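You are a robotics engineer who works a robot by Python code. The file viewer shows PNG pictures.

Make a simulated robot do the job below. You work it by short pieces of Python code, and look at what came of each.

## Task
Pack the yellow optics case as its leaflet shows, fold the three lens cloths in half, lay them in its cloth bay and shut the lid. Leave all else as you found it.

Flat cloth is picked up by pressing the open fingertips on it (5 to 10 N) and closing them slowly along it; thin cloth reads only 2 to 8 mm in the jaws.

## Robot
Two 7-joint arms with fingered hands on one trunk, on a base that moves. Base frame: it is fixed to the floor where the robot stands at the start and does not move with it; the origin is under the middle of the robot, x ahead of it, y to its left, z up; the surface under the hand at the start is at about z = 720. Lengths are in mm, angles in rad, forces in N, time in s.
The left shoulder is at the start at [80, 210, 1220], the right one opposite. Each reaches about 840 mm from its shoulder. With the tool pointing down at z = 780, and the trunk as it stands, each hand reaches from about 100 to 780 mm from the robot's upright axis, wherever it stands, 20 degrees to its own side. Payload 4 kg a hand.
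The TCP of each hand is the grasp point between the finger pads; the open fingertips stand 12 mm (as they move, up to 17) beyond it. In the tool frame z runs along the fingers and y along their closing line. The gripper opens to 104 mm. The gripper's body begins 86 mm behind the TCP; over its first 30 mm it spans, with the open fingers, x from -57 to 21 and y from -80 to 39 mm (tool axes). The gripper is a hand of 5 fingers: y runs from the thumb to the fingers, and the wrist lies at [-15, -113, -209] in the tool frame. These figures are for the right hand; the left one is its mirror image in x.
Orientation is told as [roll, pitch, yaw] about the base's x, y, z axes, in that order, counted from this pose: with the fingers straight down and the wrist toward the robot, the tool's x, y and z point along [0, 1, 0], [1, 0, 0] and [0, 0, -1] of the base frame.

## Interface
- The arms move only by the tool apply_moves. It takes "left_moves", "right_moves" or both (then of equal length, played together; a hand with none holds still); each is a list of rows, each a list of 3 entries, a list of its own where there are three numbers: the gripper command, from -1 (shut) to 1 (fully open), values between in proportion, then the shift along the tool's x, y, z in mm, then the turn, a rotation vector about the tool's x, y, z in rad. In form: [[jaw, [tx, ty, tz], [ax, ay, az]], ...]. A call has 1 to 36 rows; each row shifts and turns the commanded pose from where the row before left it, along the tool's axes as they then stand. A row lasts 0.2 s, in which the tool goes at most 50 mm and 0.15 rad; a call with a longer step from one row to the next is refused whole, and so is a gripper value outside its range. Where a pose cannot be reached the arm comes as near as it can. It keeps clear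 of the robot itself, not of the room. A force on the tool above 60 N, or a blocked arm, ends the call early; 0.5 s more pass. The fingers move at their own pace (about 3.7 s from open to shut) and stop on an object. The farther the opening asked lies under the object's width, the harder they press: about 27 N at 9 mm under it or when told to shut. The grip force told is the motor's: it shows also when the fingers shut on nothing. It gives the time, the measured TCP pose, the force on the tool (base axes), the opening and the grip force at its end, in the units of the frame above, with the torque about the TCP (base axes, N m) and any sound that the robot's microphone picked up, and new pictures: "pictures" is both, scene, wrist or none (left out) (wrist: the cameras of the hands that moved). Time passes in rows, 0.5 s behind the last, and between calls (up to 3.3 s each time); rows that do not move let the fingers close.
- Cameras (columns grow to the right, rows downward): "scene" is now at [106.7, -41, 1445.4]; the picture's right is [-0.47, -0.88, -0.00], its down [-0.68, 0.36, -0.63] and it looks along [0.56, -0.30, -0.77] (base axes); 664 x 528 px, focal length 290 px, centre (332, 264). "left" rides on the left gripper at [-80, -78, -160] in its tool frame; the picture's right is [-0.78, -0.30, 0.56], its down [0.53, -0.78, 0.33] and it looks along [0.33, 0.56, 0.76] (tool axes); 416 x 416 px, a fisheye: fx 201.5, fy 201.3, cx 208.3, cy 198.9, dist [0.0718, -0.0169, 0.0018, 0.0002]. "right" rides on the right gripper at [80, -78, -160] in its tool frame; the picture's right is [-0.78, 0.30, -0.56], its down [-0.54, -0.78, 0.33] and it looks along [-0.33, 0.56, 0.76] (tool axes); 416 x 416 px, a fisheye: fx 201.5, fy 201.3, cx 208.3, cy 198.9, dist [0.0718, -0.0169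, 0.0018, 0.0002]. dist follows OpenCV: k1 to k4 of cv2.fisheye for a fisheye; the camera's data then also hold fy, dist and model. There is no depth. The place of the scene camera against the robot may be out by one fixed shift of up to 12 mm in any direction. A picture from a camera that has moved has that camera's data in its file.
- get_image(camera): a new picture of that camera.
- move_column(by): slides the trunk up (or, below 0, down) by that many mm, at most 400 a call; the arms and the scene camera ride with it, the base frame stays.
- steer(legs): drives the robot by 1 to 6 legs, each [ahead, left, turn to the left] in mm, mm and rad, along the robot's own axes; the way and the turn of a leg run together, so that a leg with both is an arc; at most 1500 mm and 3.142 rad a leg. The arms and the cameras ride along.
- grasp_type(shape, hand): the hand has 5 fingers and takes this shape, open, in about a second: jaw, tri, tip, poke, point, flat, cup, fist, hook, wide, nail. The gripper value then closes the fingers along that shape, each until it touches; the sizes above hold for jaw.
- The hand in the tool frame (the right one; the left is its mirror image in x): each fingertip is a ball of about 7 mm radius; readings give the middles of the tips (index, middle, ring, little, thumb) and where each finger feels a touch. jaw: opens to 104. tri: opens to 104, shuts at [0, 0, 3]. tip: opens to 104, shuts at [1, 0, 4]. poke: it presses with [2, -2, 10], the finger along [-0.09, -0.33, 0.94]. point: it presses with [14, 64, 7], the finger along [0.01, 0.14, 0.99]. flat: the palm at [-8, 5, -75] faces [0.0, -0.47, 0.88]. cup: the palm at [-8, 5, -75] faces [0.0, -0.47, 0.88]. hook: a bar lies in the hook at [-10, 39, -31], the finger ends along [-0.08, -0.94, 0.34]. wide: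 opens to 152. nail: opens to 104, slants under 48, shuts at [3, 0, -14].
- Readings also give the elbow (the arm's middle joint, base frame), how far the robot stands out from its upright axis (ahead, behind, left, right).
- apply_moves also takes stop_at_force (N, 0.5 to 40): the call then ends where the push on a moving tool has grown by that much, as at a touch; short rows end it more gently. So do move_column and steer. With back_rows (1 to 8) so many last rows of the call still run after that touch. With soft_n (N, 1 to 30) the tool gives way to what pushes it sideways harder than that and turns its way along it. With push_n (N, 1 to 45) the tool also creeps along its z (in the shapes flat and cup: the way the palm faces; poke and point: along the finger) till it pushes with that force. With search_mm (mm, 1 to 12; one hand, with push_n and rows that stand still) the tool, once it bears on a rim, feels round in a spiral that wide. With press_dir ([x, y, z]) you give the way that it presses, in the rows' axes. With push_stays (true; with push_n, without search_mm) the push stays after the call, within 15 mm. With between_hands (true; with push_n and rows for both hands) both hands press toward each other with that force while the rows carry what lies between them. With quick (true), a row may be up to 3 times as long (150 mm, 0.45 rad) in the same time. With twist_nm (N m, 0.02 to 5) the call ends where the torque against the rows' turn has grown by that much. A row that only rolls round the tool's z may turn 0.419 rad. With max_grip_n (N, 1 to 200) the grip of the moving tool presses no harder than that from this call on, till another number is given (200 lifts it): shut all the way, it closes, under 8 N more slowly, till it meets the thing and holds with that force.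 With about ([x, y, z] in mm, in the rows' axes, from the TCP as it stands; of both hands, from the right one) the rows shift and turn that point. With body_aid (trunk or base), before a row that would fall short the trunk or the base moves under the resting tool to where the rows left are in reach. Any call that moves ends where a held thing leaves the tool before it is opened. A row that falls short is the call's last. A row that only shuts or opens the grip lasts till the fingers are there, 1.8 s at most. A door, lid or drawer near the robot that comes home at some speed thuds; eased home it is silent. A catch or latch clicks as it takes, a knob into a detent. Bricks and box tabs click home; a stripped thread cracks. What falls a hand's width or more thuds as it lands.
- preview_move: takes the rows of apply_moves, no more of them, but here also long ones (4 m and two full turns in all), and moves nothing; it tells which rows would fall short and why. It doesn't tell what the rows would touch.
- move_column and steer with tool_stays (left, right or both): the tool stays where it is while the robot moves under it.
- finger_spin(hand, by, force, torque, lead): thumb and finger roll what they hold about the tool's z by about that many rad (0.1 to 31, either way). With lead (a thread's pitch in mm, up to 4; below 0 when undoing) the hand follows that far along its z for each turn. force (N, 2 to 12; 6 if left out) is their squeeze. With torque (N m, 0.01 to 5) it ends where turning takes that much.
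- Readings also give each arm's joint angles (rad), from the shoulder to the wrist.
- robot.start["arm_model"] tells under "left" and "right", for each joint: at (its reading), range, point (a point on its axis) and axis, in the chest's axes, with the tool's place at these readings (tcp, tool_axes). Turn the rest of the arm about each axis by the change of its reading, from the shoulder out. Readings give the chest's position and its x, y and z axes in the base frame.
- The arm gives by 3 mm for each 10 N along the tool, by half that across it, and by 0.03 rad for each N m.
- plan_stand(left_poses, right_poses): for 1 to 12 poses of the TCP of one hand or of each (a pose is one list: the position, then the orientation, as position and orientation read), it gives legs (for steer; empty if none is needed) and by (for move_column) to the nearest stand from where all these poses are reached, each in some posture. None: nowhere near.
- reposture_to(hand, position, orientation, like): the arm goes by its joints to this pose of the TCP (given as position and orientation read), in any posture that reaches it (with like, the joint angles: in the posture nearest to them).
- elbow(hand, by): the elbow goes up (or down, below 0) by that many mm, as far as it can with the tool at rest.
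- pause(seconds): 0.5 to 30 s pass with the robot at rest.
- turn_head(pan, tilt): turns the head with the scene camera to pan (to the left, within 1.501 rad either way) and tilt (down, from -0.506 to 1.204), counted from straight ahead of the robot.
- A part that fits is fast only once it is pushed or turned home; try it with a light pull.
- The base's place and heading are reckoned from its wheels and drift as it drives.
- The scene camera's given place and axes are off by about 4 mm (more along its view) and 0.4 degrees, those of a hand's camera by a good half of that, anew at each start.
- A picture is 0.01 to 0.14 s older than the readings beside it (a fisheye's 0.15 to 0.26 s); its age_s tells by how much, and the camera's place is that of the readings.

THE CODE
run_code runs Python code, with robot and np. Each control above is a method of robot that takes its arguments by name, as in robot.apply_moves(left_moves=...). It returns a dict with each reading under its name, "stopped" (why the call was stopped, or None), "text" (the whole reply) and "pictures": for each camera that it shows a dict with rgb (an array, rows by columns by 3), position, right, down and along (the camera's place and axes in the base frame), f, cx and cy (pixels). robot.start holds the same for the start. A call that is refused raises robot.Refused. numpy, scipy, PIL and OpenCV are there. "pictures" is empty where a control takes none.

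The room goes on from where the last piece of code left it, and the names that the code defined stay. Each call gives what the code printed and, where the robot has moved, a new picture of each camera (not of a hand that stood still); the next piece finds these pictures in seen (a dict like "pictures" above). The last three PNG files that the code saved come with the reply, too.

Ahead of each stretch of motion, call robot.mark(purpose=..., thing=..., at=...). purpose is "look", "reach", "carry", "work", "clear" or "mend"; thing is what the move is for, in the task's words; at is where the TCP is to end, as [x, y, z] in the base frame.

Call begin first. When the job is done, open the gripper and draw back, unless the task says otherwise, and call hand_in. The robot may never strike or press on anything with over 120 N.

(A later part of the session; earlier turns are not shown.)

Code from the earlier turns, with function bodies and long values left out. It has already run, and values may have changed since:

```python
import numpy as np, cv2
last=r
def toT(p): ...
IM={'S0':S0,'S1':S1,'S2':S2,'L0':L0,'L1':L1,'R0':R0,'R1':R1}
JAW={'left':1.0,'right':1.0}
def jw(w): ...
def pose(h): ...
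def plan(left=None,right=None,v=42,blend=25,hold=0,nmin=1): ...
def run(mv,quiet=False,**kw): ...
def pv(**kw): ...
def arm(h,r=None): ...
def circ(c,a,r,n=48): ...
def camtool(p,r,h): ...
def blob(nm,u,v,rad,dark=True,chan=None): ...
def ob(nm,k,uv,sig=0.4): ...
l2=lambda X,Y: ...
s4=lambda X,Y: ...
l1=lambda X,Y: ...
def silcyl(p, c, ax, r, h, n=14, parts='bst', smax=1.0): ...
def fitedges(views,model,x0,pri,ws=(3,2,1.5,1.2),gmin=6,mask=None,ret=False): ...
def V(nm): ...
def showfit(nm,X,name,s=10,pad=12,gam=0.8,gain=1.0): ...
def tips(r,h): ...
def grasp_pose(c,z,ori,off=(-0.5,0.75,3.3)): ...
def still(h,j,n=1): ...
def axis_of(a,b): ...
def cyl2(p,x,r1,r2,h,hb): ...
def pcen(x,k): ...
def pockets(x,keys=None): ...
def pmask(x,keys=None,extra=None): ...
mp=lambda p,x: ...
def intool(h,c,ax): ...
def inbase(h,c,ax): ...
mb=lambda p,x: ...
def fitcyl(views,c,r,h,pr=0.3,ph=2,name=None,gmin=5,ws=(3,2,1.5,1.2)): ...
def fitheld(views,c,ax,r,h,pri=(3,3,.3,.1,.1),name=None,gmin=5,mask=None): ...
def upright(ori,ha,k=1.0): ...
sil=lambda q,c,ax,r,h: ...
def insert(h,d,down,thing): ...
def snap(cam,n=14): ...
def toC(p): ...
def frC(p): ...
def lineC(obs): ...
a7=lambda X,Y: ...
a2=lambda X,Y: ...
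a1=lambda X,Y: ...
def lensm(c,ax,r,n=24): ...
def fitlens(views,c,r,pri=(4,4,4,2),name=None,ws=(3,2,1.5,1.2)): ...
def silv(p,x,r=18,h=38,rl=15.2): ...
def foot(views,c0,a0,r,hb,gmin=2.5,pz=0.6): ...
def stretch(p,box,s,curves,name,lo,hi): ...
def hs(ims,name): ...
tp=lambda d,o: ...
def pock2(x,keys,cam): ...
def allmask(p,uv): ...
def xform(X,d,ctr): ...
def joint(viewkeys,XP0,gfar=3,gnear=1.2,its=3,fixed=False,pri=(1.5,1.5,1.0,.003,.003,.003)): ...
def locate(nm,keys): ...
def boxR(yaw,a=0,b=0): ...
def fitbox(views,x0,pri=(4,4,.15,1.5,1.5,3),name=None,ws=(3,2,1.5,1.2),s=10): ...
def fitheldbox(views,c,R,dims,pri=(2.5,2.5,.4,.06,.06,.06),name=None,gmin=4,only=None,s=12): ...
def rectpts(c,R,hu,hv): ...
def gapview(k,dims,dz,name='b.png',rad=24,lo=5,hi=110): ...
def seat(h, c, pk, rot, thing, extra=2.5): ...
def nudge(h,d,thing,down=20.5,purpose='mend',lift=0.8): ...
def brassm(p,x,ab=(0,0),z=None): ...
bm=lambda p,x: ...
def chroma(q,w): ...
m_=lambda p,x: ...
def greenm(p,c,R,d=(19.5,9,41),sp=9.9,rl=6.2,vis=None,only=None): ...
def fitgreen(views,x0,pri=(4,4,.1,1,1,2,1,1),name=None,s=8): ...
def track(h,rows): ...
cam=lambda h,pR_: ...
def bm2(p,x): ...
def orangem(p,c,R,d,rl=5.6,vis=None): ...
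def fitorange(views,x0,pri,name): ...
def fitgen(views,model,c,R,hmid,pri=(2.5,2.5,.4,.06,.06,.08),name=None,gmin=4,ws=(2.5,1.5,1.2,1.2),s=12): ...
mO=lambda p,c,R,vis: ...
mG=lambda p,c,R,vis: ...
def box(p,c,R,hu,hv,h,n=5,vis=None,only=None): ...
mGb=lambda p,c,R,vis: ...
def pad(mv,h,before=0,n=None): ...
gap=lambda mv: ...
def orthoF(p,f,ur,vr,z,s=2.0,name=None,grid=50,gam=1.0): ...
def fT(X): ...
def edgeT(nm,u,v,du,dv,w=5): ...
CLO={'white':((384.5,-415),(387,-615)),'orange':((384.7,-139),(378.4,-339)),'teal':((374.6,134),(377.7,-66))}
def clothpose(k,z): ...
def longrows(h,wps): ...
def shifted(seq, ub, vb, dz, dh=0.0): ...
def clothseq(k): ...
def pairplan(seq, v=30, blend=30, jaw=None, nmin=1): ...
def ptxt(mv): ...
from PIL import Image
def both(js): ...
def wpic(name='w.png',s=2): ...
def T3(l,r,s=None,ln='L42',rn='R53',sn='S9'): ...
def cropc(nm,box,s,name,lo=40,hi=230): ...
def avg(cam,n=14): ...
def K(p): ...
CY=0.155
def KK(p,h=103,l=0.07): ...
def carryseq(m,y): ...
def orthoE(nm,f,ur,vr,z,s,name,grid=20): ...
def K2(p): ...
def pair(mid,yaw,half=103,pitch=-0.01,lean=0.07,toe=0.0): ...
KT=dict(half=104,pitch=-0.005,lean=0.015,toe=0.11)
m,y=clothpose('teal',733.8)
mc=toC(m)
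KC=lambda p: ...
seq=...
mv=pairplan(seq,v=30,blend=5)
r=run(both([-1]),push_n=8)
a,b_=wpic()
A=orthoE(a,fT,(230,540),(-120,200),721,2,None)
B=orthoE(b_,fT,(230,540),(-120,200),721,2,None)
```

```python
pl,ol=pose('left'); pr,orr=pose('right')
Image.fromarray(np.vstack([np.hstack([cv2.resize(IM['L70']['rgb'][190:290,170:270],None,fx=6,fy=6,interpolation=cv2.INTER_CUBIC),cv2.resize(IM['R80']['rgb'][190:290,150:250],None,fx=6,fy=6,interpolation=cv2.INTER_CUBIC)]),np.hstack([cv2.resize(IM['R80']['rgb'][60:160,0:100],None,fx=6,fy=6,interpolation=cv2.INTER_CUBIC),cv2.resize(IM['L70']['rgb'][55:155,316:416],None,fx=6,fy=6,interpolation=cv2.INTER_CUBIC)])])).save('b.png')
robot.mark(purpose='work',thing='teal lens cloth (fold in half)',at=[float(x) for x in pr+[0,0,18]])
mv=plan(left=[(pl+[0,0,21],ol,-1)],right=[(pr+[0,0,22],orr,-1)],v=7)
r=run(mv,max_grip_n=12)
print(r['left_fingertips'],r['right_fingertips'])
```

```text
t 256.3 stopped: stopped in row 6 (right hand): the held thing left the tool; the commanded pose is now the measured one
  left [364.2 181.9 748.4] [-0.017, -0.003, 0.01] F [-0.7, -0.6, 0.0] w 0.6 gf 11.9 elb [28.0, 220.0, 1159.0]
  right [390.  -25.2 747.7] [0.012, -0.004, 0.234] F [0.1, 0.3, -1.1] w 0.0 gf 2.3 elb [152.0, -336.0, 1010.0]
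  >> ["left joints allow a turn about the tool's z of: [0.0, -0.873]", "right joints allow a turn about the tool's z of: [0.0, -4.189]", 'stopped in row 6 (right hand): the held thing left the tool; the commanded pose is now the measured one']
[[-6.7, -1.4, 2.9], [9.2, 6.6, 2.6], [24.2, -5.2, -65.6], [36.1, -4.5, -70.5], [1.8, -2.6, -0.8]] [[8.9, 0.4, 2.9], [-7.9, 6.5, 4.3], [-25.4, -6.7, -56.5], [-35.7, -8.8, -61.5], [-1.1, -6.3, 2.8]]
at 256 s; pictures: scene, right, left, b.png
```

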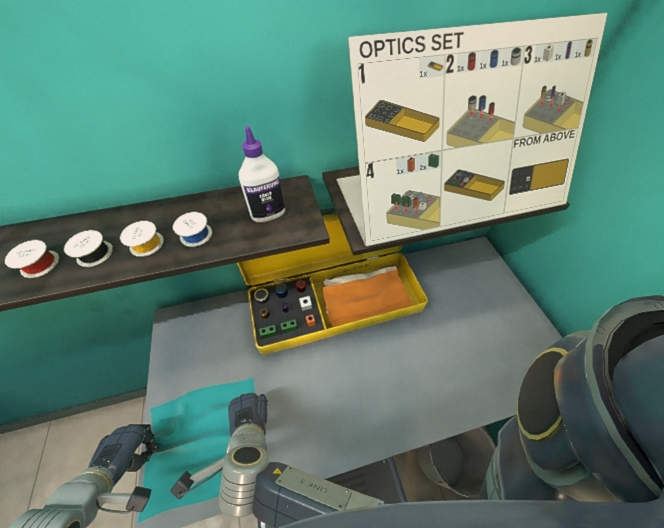

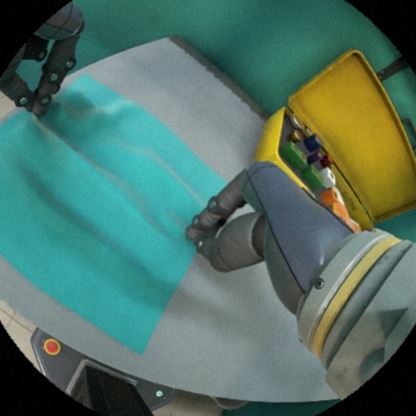

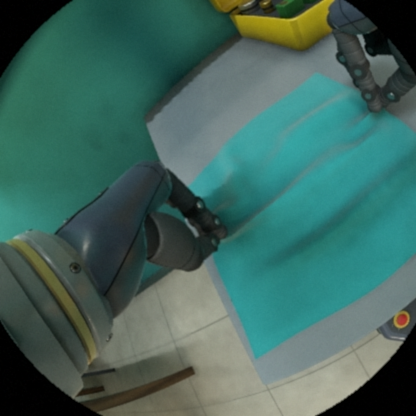

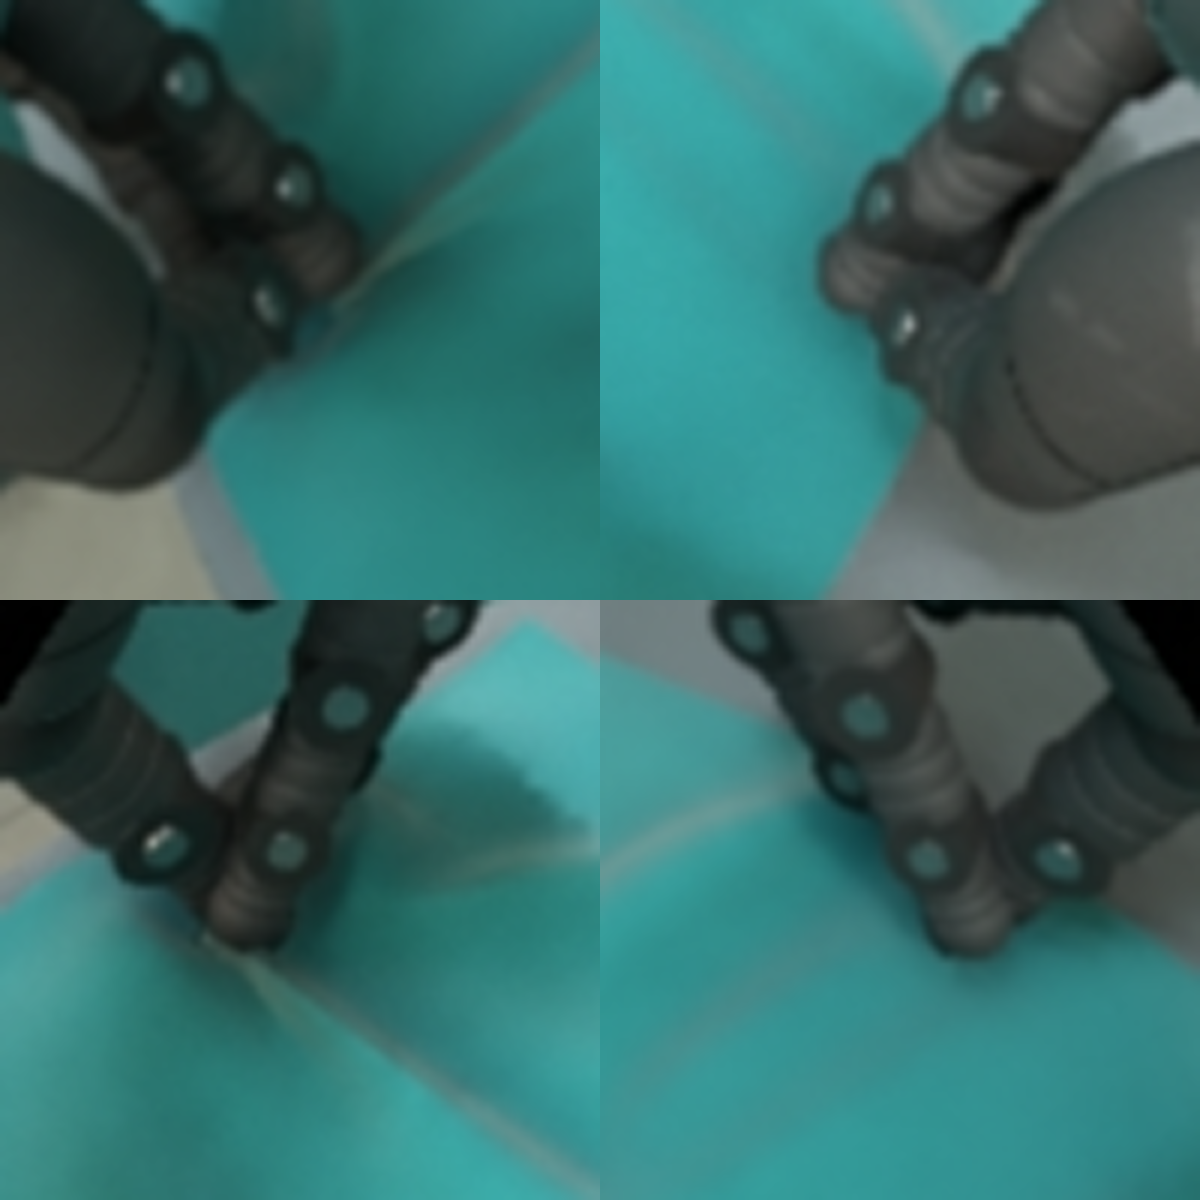

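```python
a,b_=wpic(); a,b_=wpic(); print(a,b_,toT(pose('left')[0]),toT(pose('right')[0]),toT(V(a)['position']),toT(V(b_)['position']))
orthoE(a,fT,(240,520),(-120,190),721,3.3,'a.png');orthoE(b_,fT,(240,520),(-120,190),721,3.3,'b.png');
```

```text
L72 R82 [383.22 137.38 748.4 ] [384.25 -71.32 747.7 ] [296.91  70.55 907.3 ] [296.02  -5.05 910.43]
at 256 s; pictures: w.png, a.png, b.png
```

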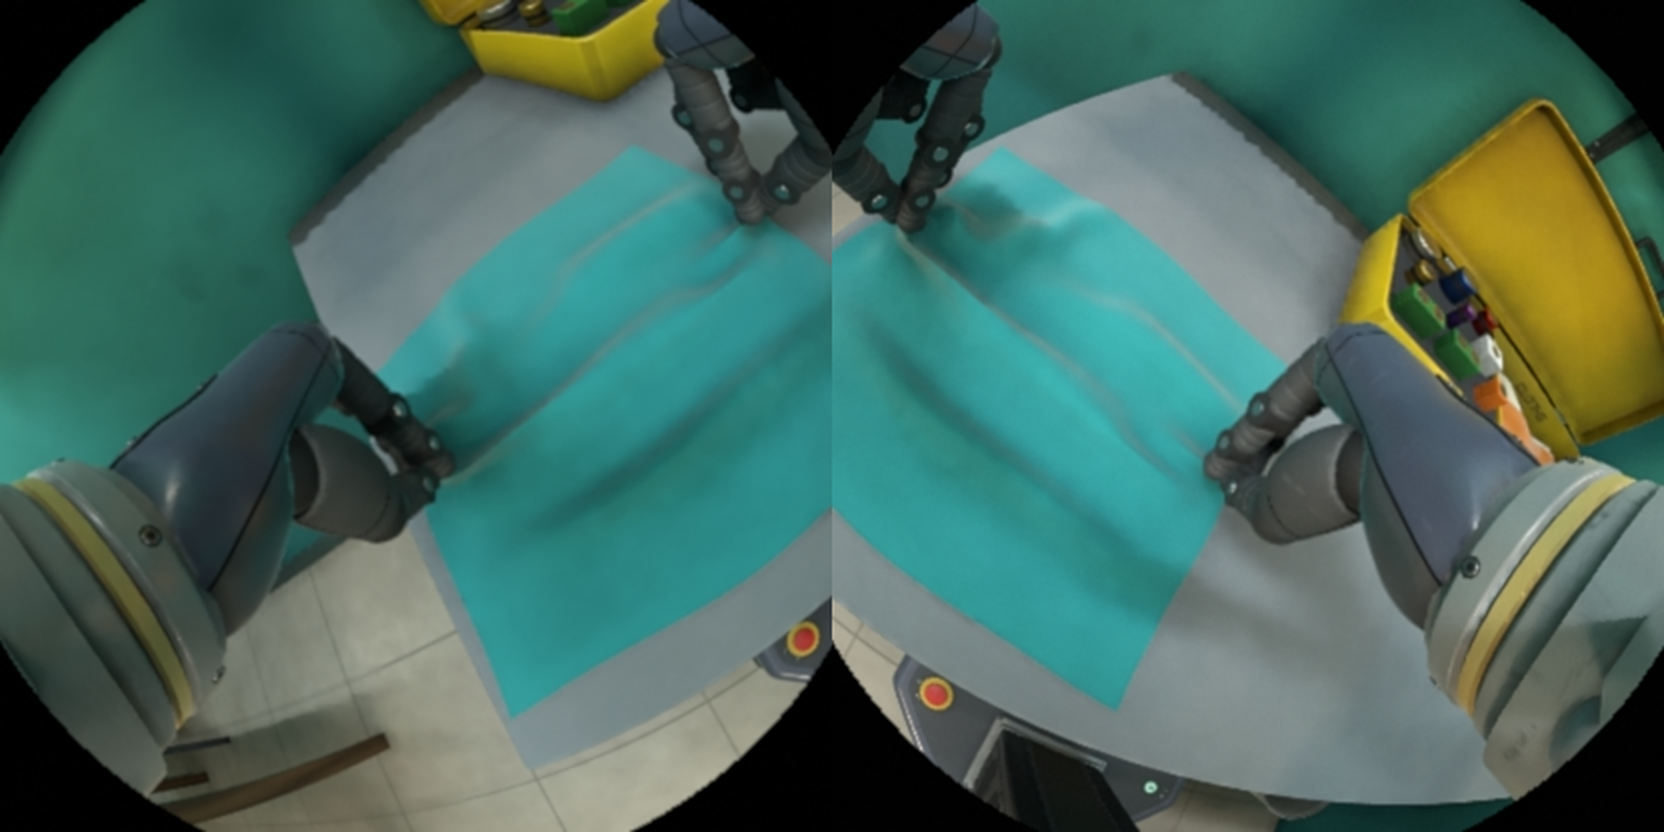

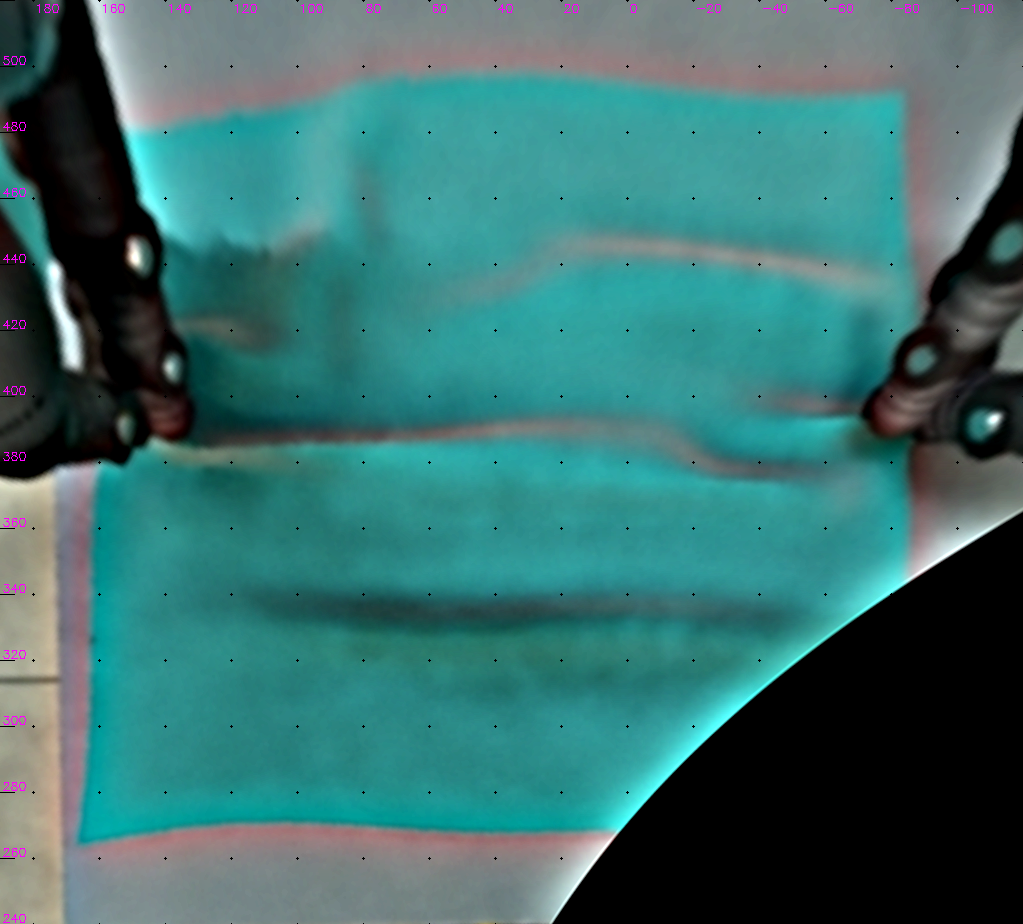

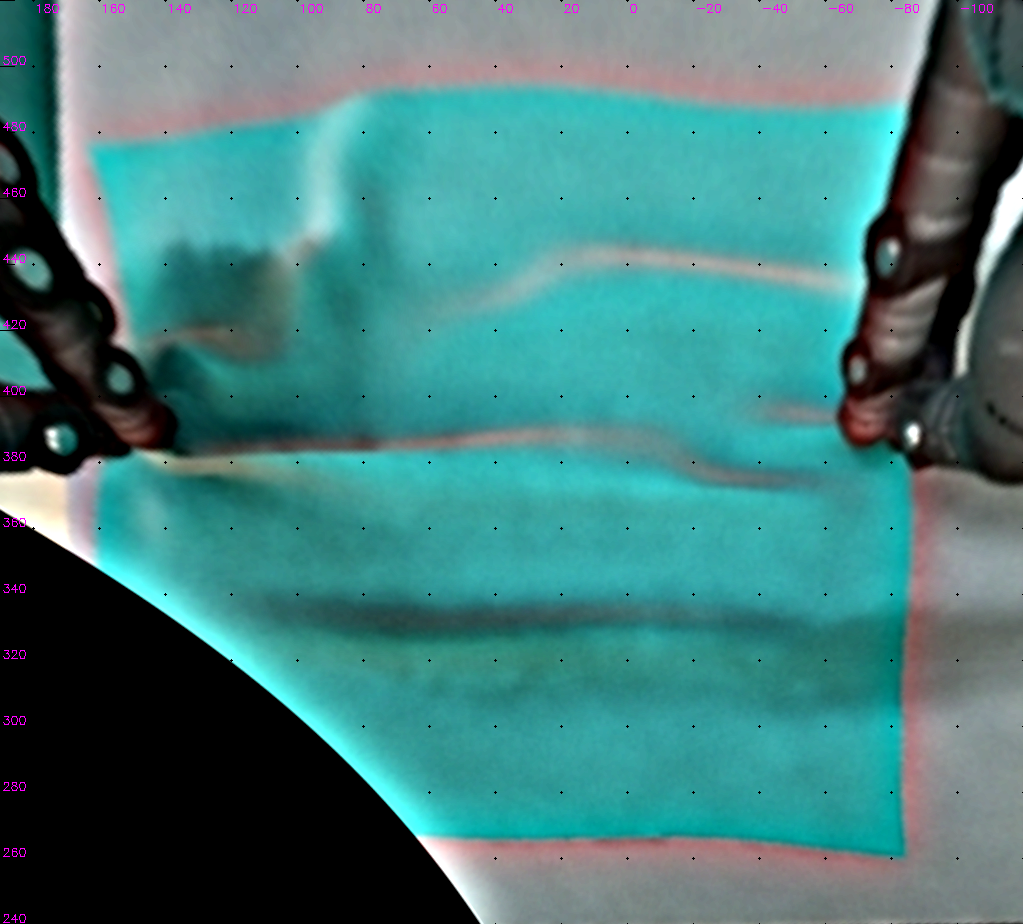

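```python
JAW['left']=JAW['right']=-1
Lo=(-0.005,-0.008,0.03); Ro=(0.005,-0.01,0.234)
Lp=fT([378,136.5,734]); Rp=fT([379,-71,744])
robot.mark(purpose='mend',thing='teal lens cloth (pinch missed)',at=[float(x) for x in Lp])
mv=plan(left=[(Lp+[0,0,6],Lo,jw(26))],right=[(Rp,Ro,jw(48))],v=3,nmin=5)
for row in mv['left_moves']: row[0]=jw(26)
for row in mv['right_moves']: row[0]=jw(48)
print(len(mv['left_moves']),gap(mv),ptxt(mv))
r=run(mv)
a,b_=wpic(); a,b_=wpic(); print(a,b_,toT(pose('left')[0]),toT(pose('right')[0]))
orthoE(a,fT,(240,520),(-120,190),721,3.3,'a.png');orthoE(b_,fT,(240,520),(-120,190),721,3.3,'b.png');
```

```text
6 66.24065482389445 every row is in reach
t 257.8 stopped: None
  left [359.2 180.5 739.8] [-0.009, -0.003, 0.028] F [0.1, 1.4, 1.3] w 28.6 gf 0.1 elb [22.0, 208.0, 1150.0]
  right [384.7 -25.1 744.6] [0.009, -0.01, 0.234] F [0.0, -0.3, -0.2] w 46.9 gf 0.1 elb [152.0, -337.0, 1010.0]
  >> ["left joints allow a turn about the tool's z of: [0.175, -0.698]", "right joints allow a turn about the tool's z of: [0.0, -4.189]"]
L74 R84 [378.09 136.58 739.8 ] [379.   -70.59 744.6 ]
at 258 s; pictures: scene, right, left, w.png, a.png, b.png
```

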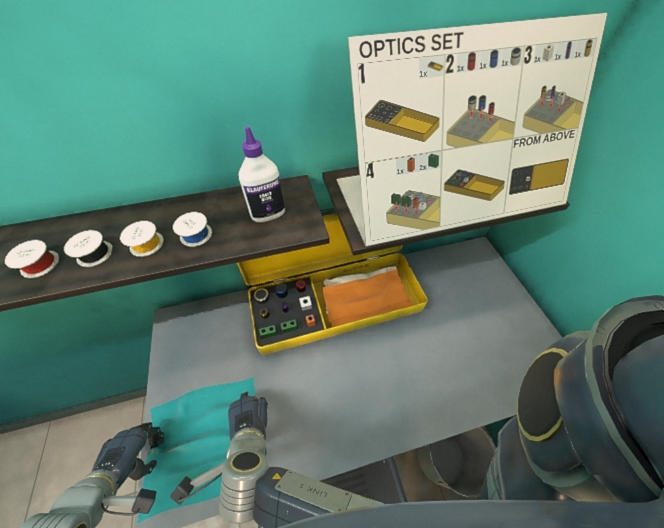

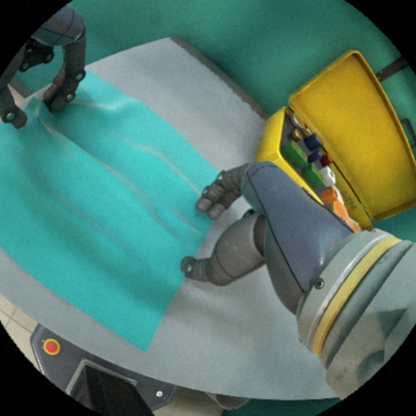

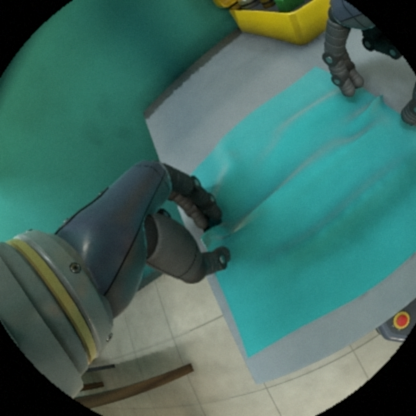

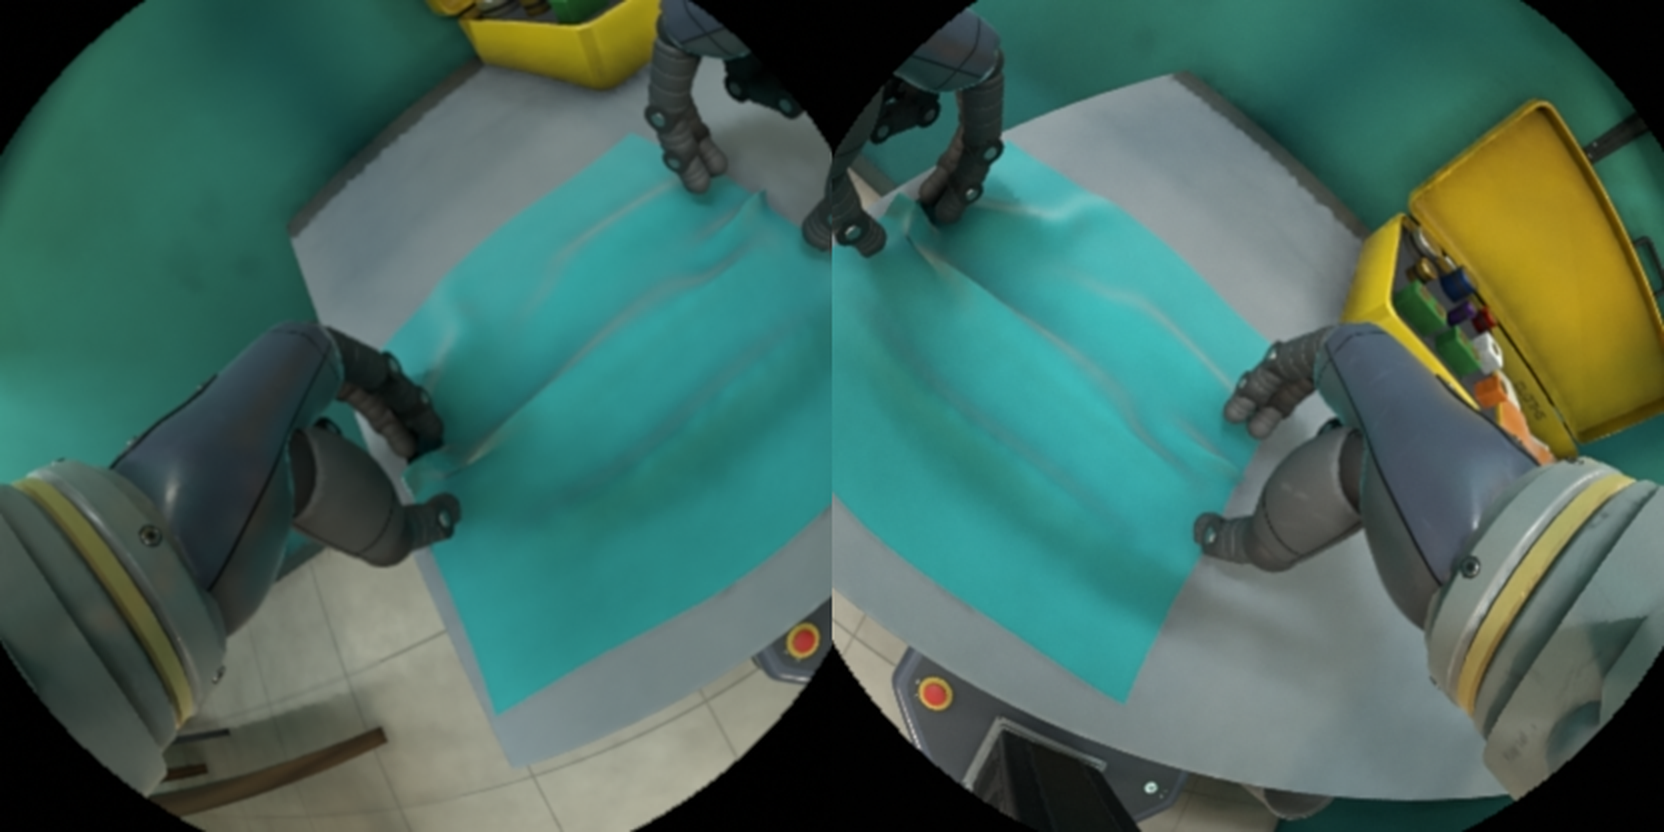

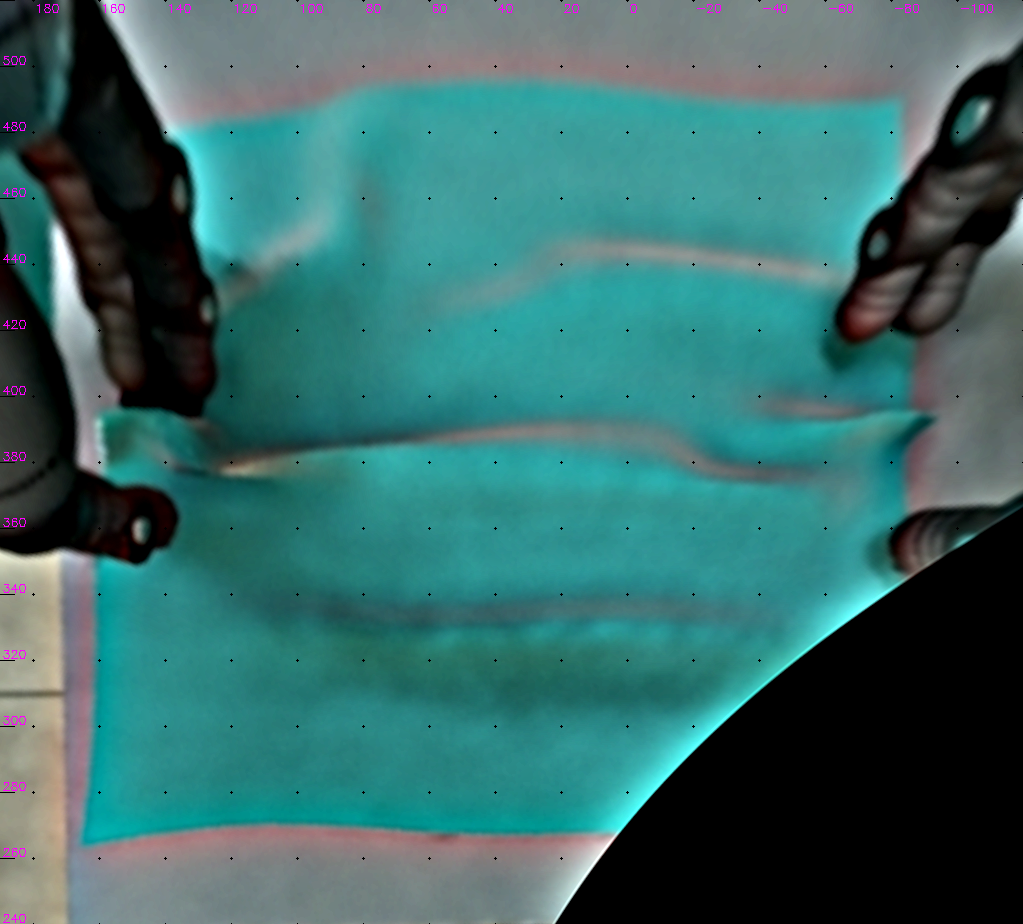

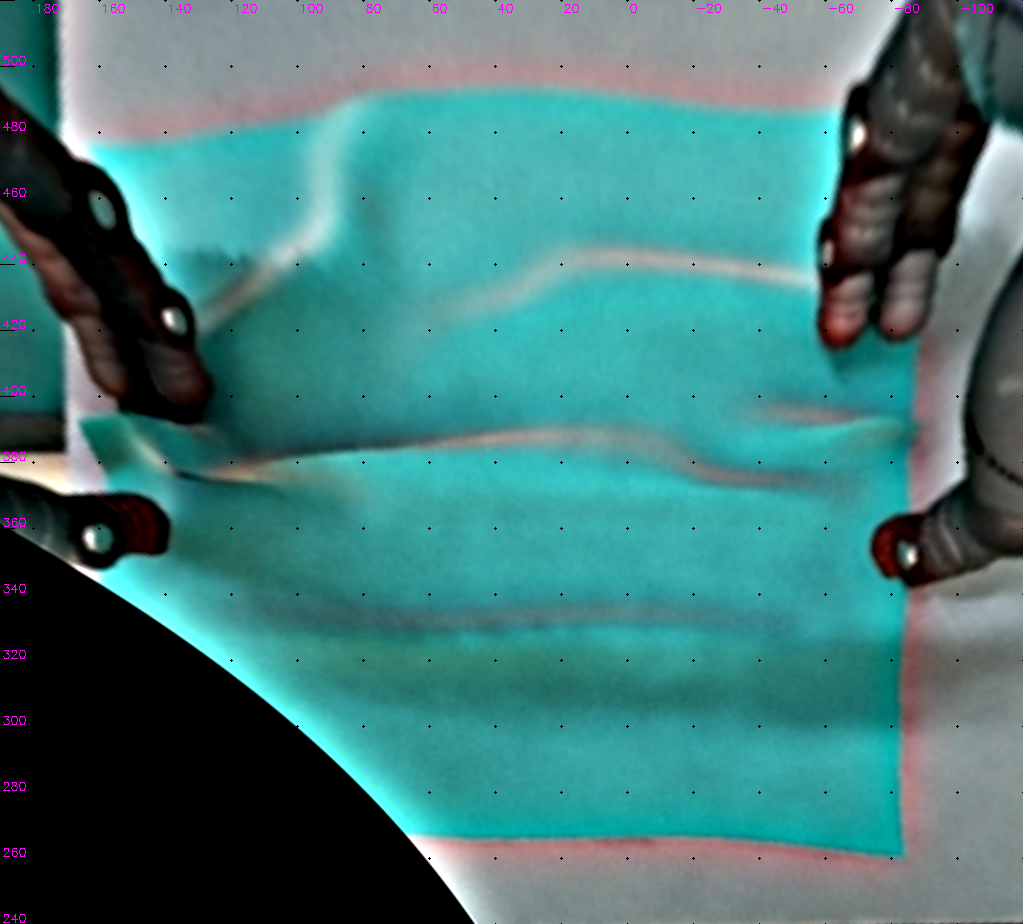

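```python
Lp=fT([378,138.5,733.8]); Rp=fT([382,-69,733.8])
robot.mark(purpose='reach',thing='teal lens cloth',at=[float(x) for x in Rp])
mv=plan(left=[(Lp,Lo,jw(28))],right=[(Rp,Ro,jw(38))],v=5,nmin=3)
for row in mv['left_moves']: row[0]=jw(26)
for row in mv['right_moves']: row[0]=jw(38)
print(len(mv['left_moves']),gap(mv))
r=run(mv)
robot.mark(purpose='work',thing='teal lens cloth (pinch up)',at=[float(x) for x in Rp])
Z=[0,0,0]
r=run({'left_moves':[[jw(26),Z,Z]]*4+[[-1,Z,Z]],'right_moves':[[jw(38),Z,Z]]*4+[[-1,Z,Z]]},push_n=6,max_grip_n=12)
print(r['left_fingertips'],r['right_fingertips'])
a,b_=wpic(); print(a,b_)
A=orthoE(a,fT,(230,540),(-120,200),721,2,None);B=orthoE(b_,fT,(230,540),(-120,200),721,2,None); Image.fromarray(np.hstack([A,B])).save('a.png')
def pinchpic(a,b_,name='b.png'):
    Z_=lambda im:cv2.resize(im,None,fx=6,fy=6,interpolation=cv2.INTER_CUBIC)
    im=np.vstack([np.hstack([Z_(IM[a]['rgb'][190:290,170:270]),Z_(IM[b_]['rgb'][190:290,150:250])]),np.hstack([Z_(IM[b_]['rgb'][60:160,0:100]),Z_(IM[a]['rgb'][55:155,316:416])])])
    Image.fromarray(np.clip((im/255.)**0.75*255,0,255).astype(np.uint8)).save(name)
pinchpic(a,b_)
```

```text
4 66.14499671570593
t 259.1 stopped: None
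  left [359.  182.2 733.6] [-0.003, -0.012, 0.028] F [0.0, 1.7, 1.4] w 28.4 gf 6.9 elb [22.0, 205.0, 1146.0]
  right [387.5 -23.6 733.9] [-0.002, -0.007, 0.236] F [0.2, -1.1, 0.6] w 37.9 gf 0.1 elb [154.0, -331.0, 1010.0]
  >> ["left joints allow a turn about the tool's z of: [0.175, -0.698]", "right joints allow a turn about the tool's z of: [0.0, -3.84]"]
t 259.9 stopped: stopped in row 2 (left hand): the held thing left the tool; the commanded pose is now the measured one
  left [358.9 182.1 733.5] [-0.003, -0.012, 0.028] F [1.0, 1.3, 0.5] w 26.9 gf 0.0 elb [22.0, 205.0, 1146.0]
  right [387.5 -23.9 733.3] [-0.002, -0.007, 0.234] F [0.2, -1.1, 0.1] w 38.4 gf 0.1 elb [154.0, -331.0, 1010.0]
  >> ["left joints allow a turn about the tool's z of: [0.175, -0.698]", "right joints allow a turn about the tool's z of: [0.0, -3.665]", 'stopped in row 2 (left hand): the held thing left the tool; the commanded pose is now the measured one']
[[-8.6, 20.4, 3.9], [9.1, 19.8, 3.9], [24.8, -6.6, -54.6], [35.5, -8.4, -62.0], [0.5, -21.1, 3.3]] [[8.9, 25.9, 3.3], [-8.1, 25.4, 4.0], [-24.6, -7.4, -54.8], [-36.9, -7.6, -61.0], [-0.7, -26.8, 2.6]]
L75 R85
at 260 s; pictures: scene, right, left, w.png, a.png, b.png
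```

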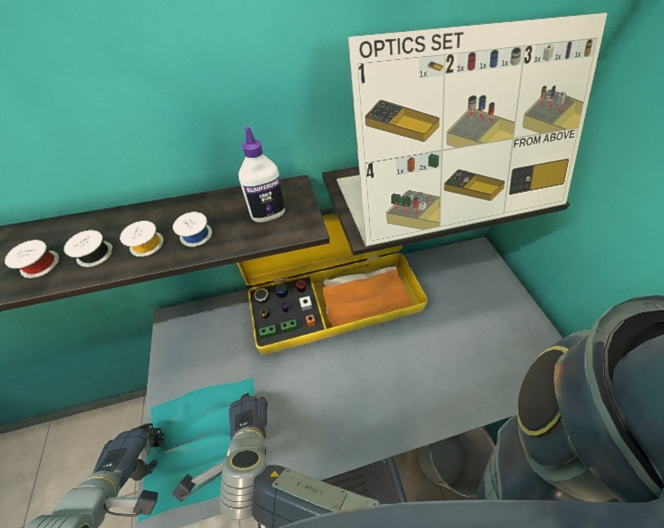

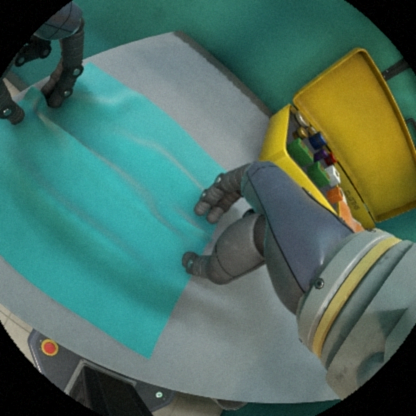

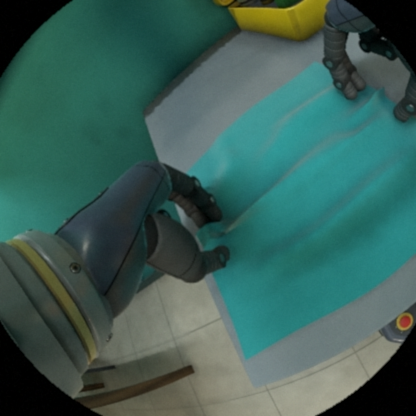

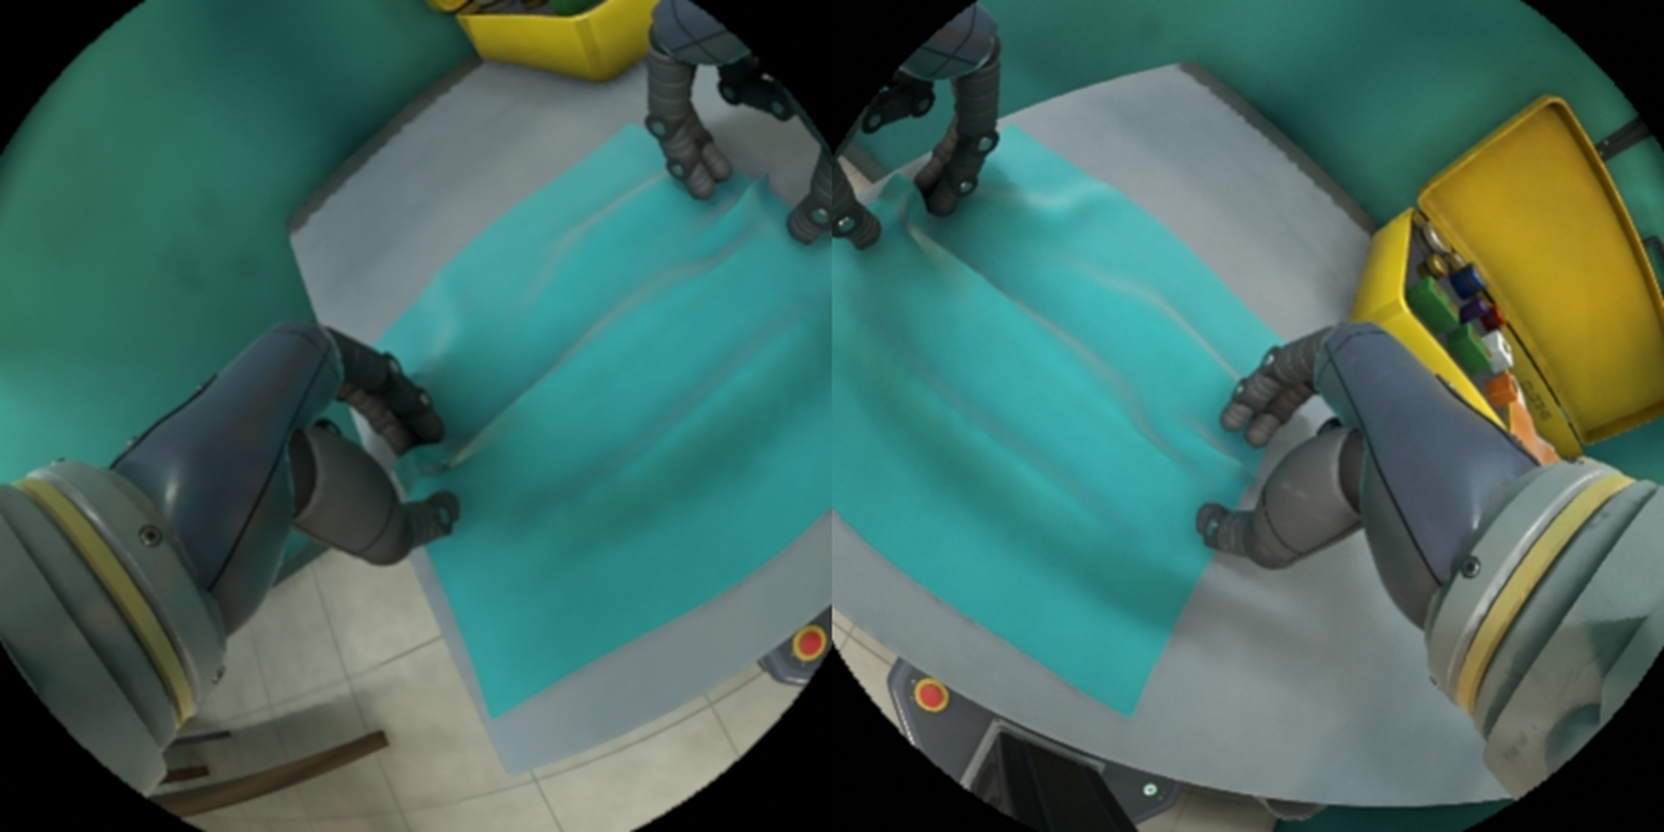

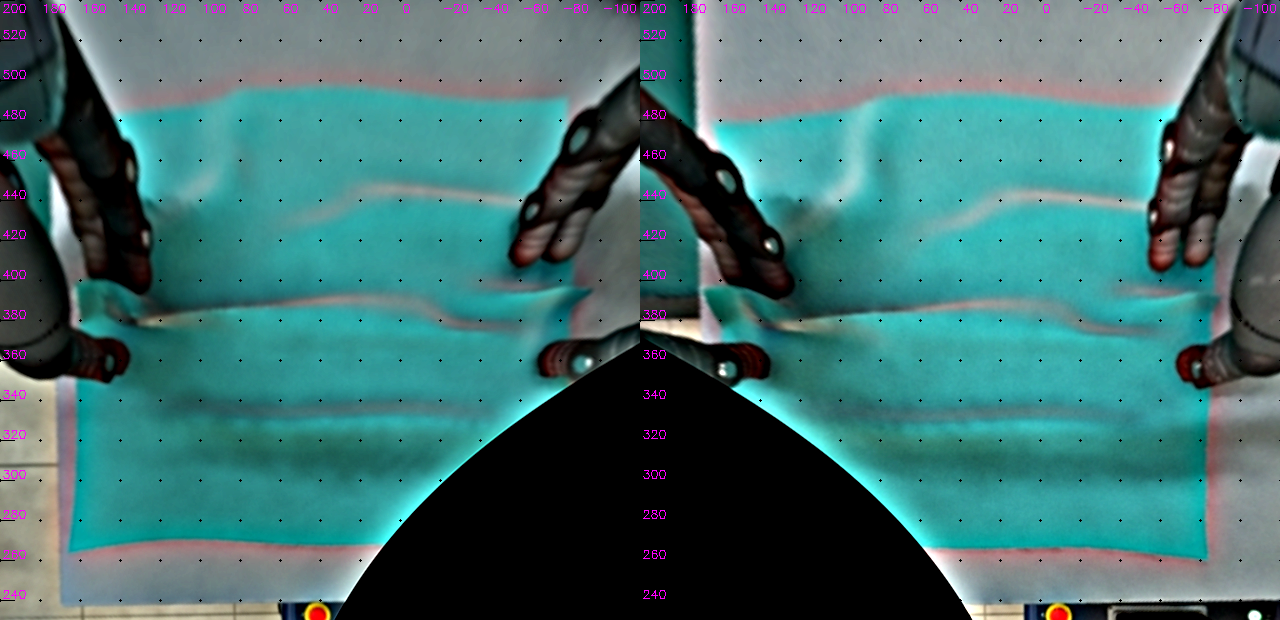

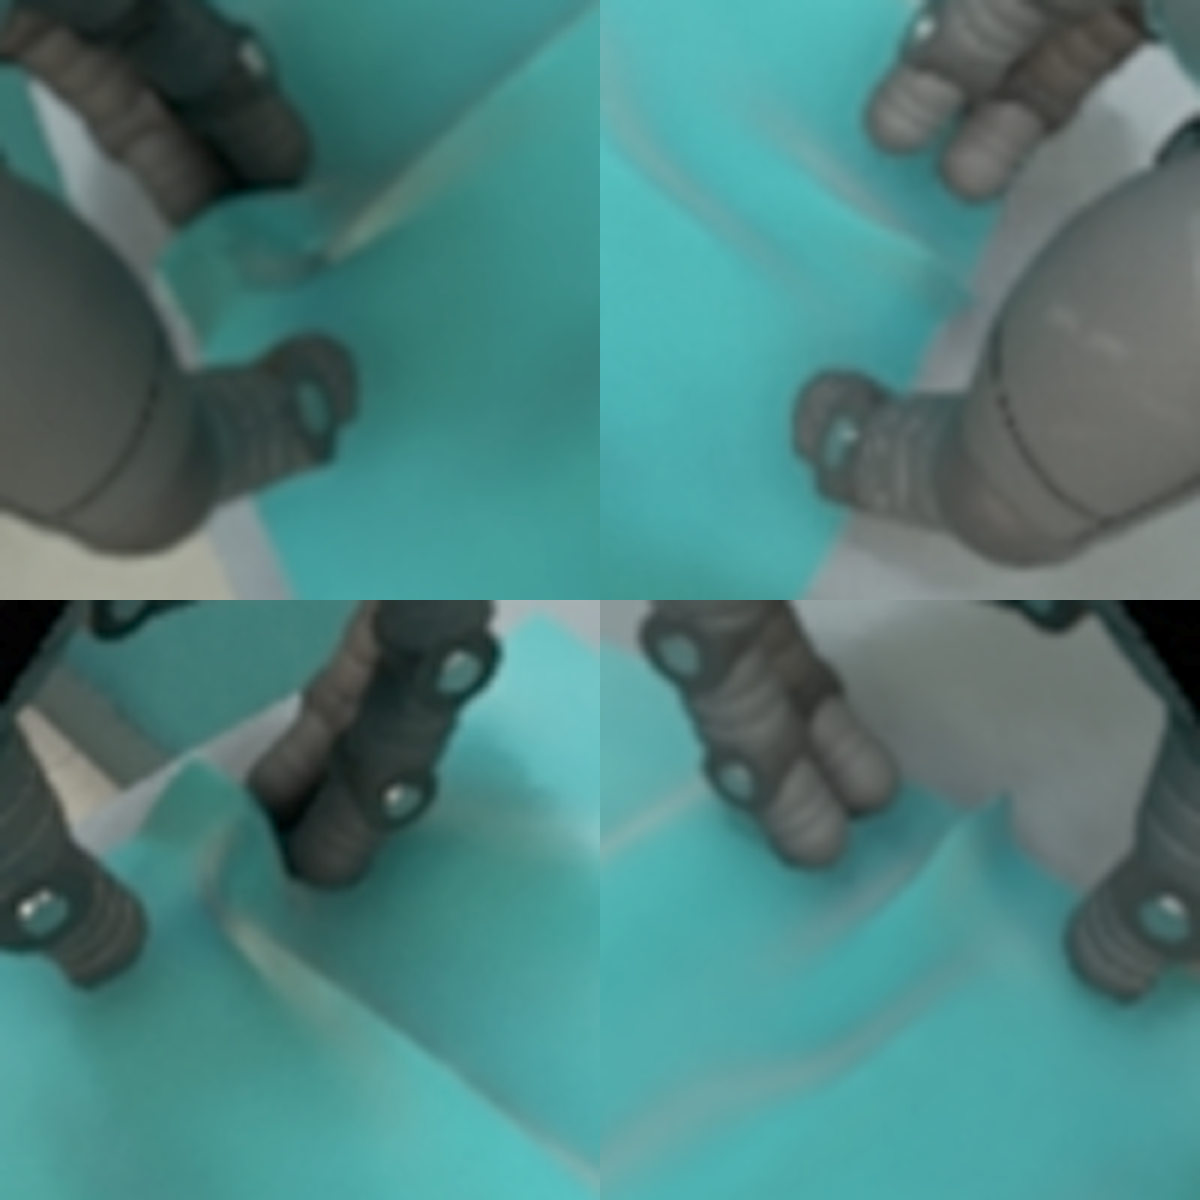

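```python
r=run({'left_moves':[[jw(27),Z,Z]]*4+[[-1,Z,Z]],'right_moves':[[jw(38),Z,Z]]*4+[[-1,Z,Z]]},push_n=6,max_grip_n=12)
print(r['left_fingertips'],r['right_fingertips'])
a,b_=wpic(); print(a,b_)
A=orthoE(a,fT,(230,540),(-120,200),721,2,None);B=orthoE(b_,fT,(230,540),(-120,200),721,2,None); Image.fromarray(np.hstack([A,B])).save('a.png')
pinchpic(a,b_)
```

```text
t 263.2 stopped: None
  left [360.  181.9 732.2] [-0.004, -0.016, 0.028] F [0.1, 1.2, 5.9] w 1.0 gf 11.9 elb [23.0, 206.0, 1145.0]
  right [386.8 -23.2 732.1] [0.0, -0.007, 0.236] F [-1.2, -0.5, 4.0] w 0.6 gf 11.8 elb [154.0, -330.0, 1011.0]
  >> ["left joints allow a turn about the tool's z of: [0.175, -0.698]", "right joints allow a turn about the tool's z of: [0.0, -3.665]"]
[[-9.4, 1.2, 3.2], [9.7, 1.3, 2.7], [25.2, -6.1, -63.9], [37.8, -5.3, -70.2], [-0.6, -11.7, 2.5]] [[8.3, -0.9, 3.4], [-10.6, -1.6, 3.7], [-24.8, -6.5, -60.3], [-36.1, -7.2, -66.7], [0.0, -15.3, 1.3]]
L76 R86
at 263 s; pictures: scene, right, left, w.png, a.png, b.png
```

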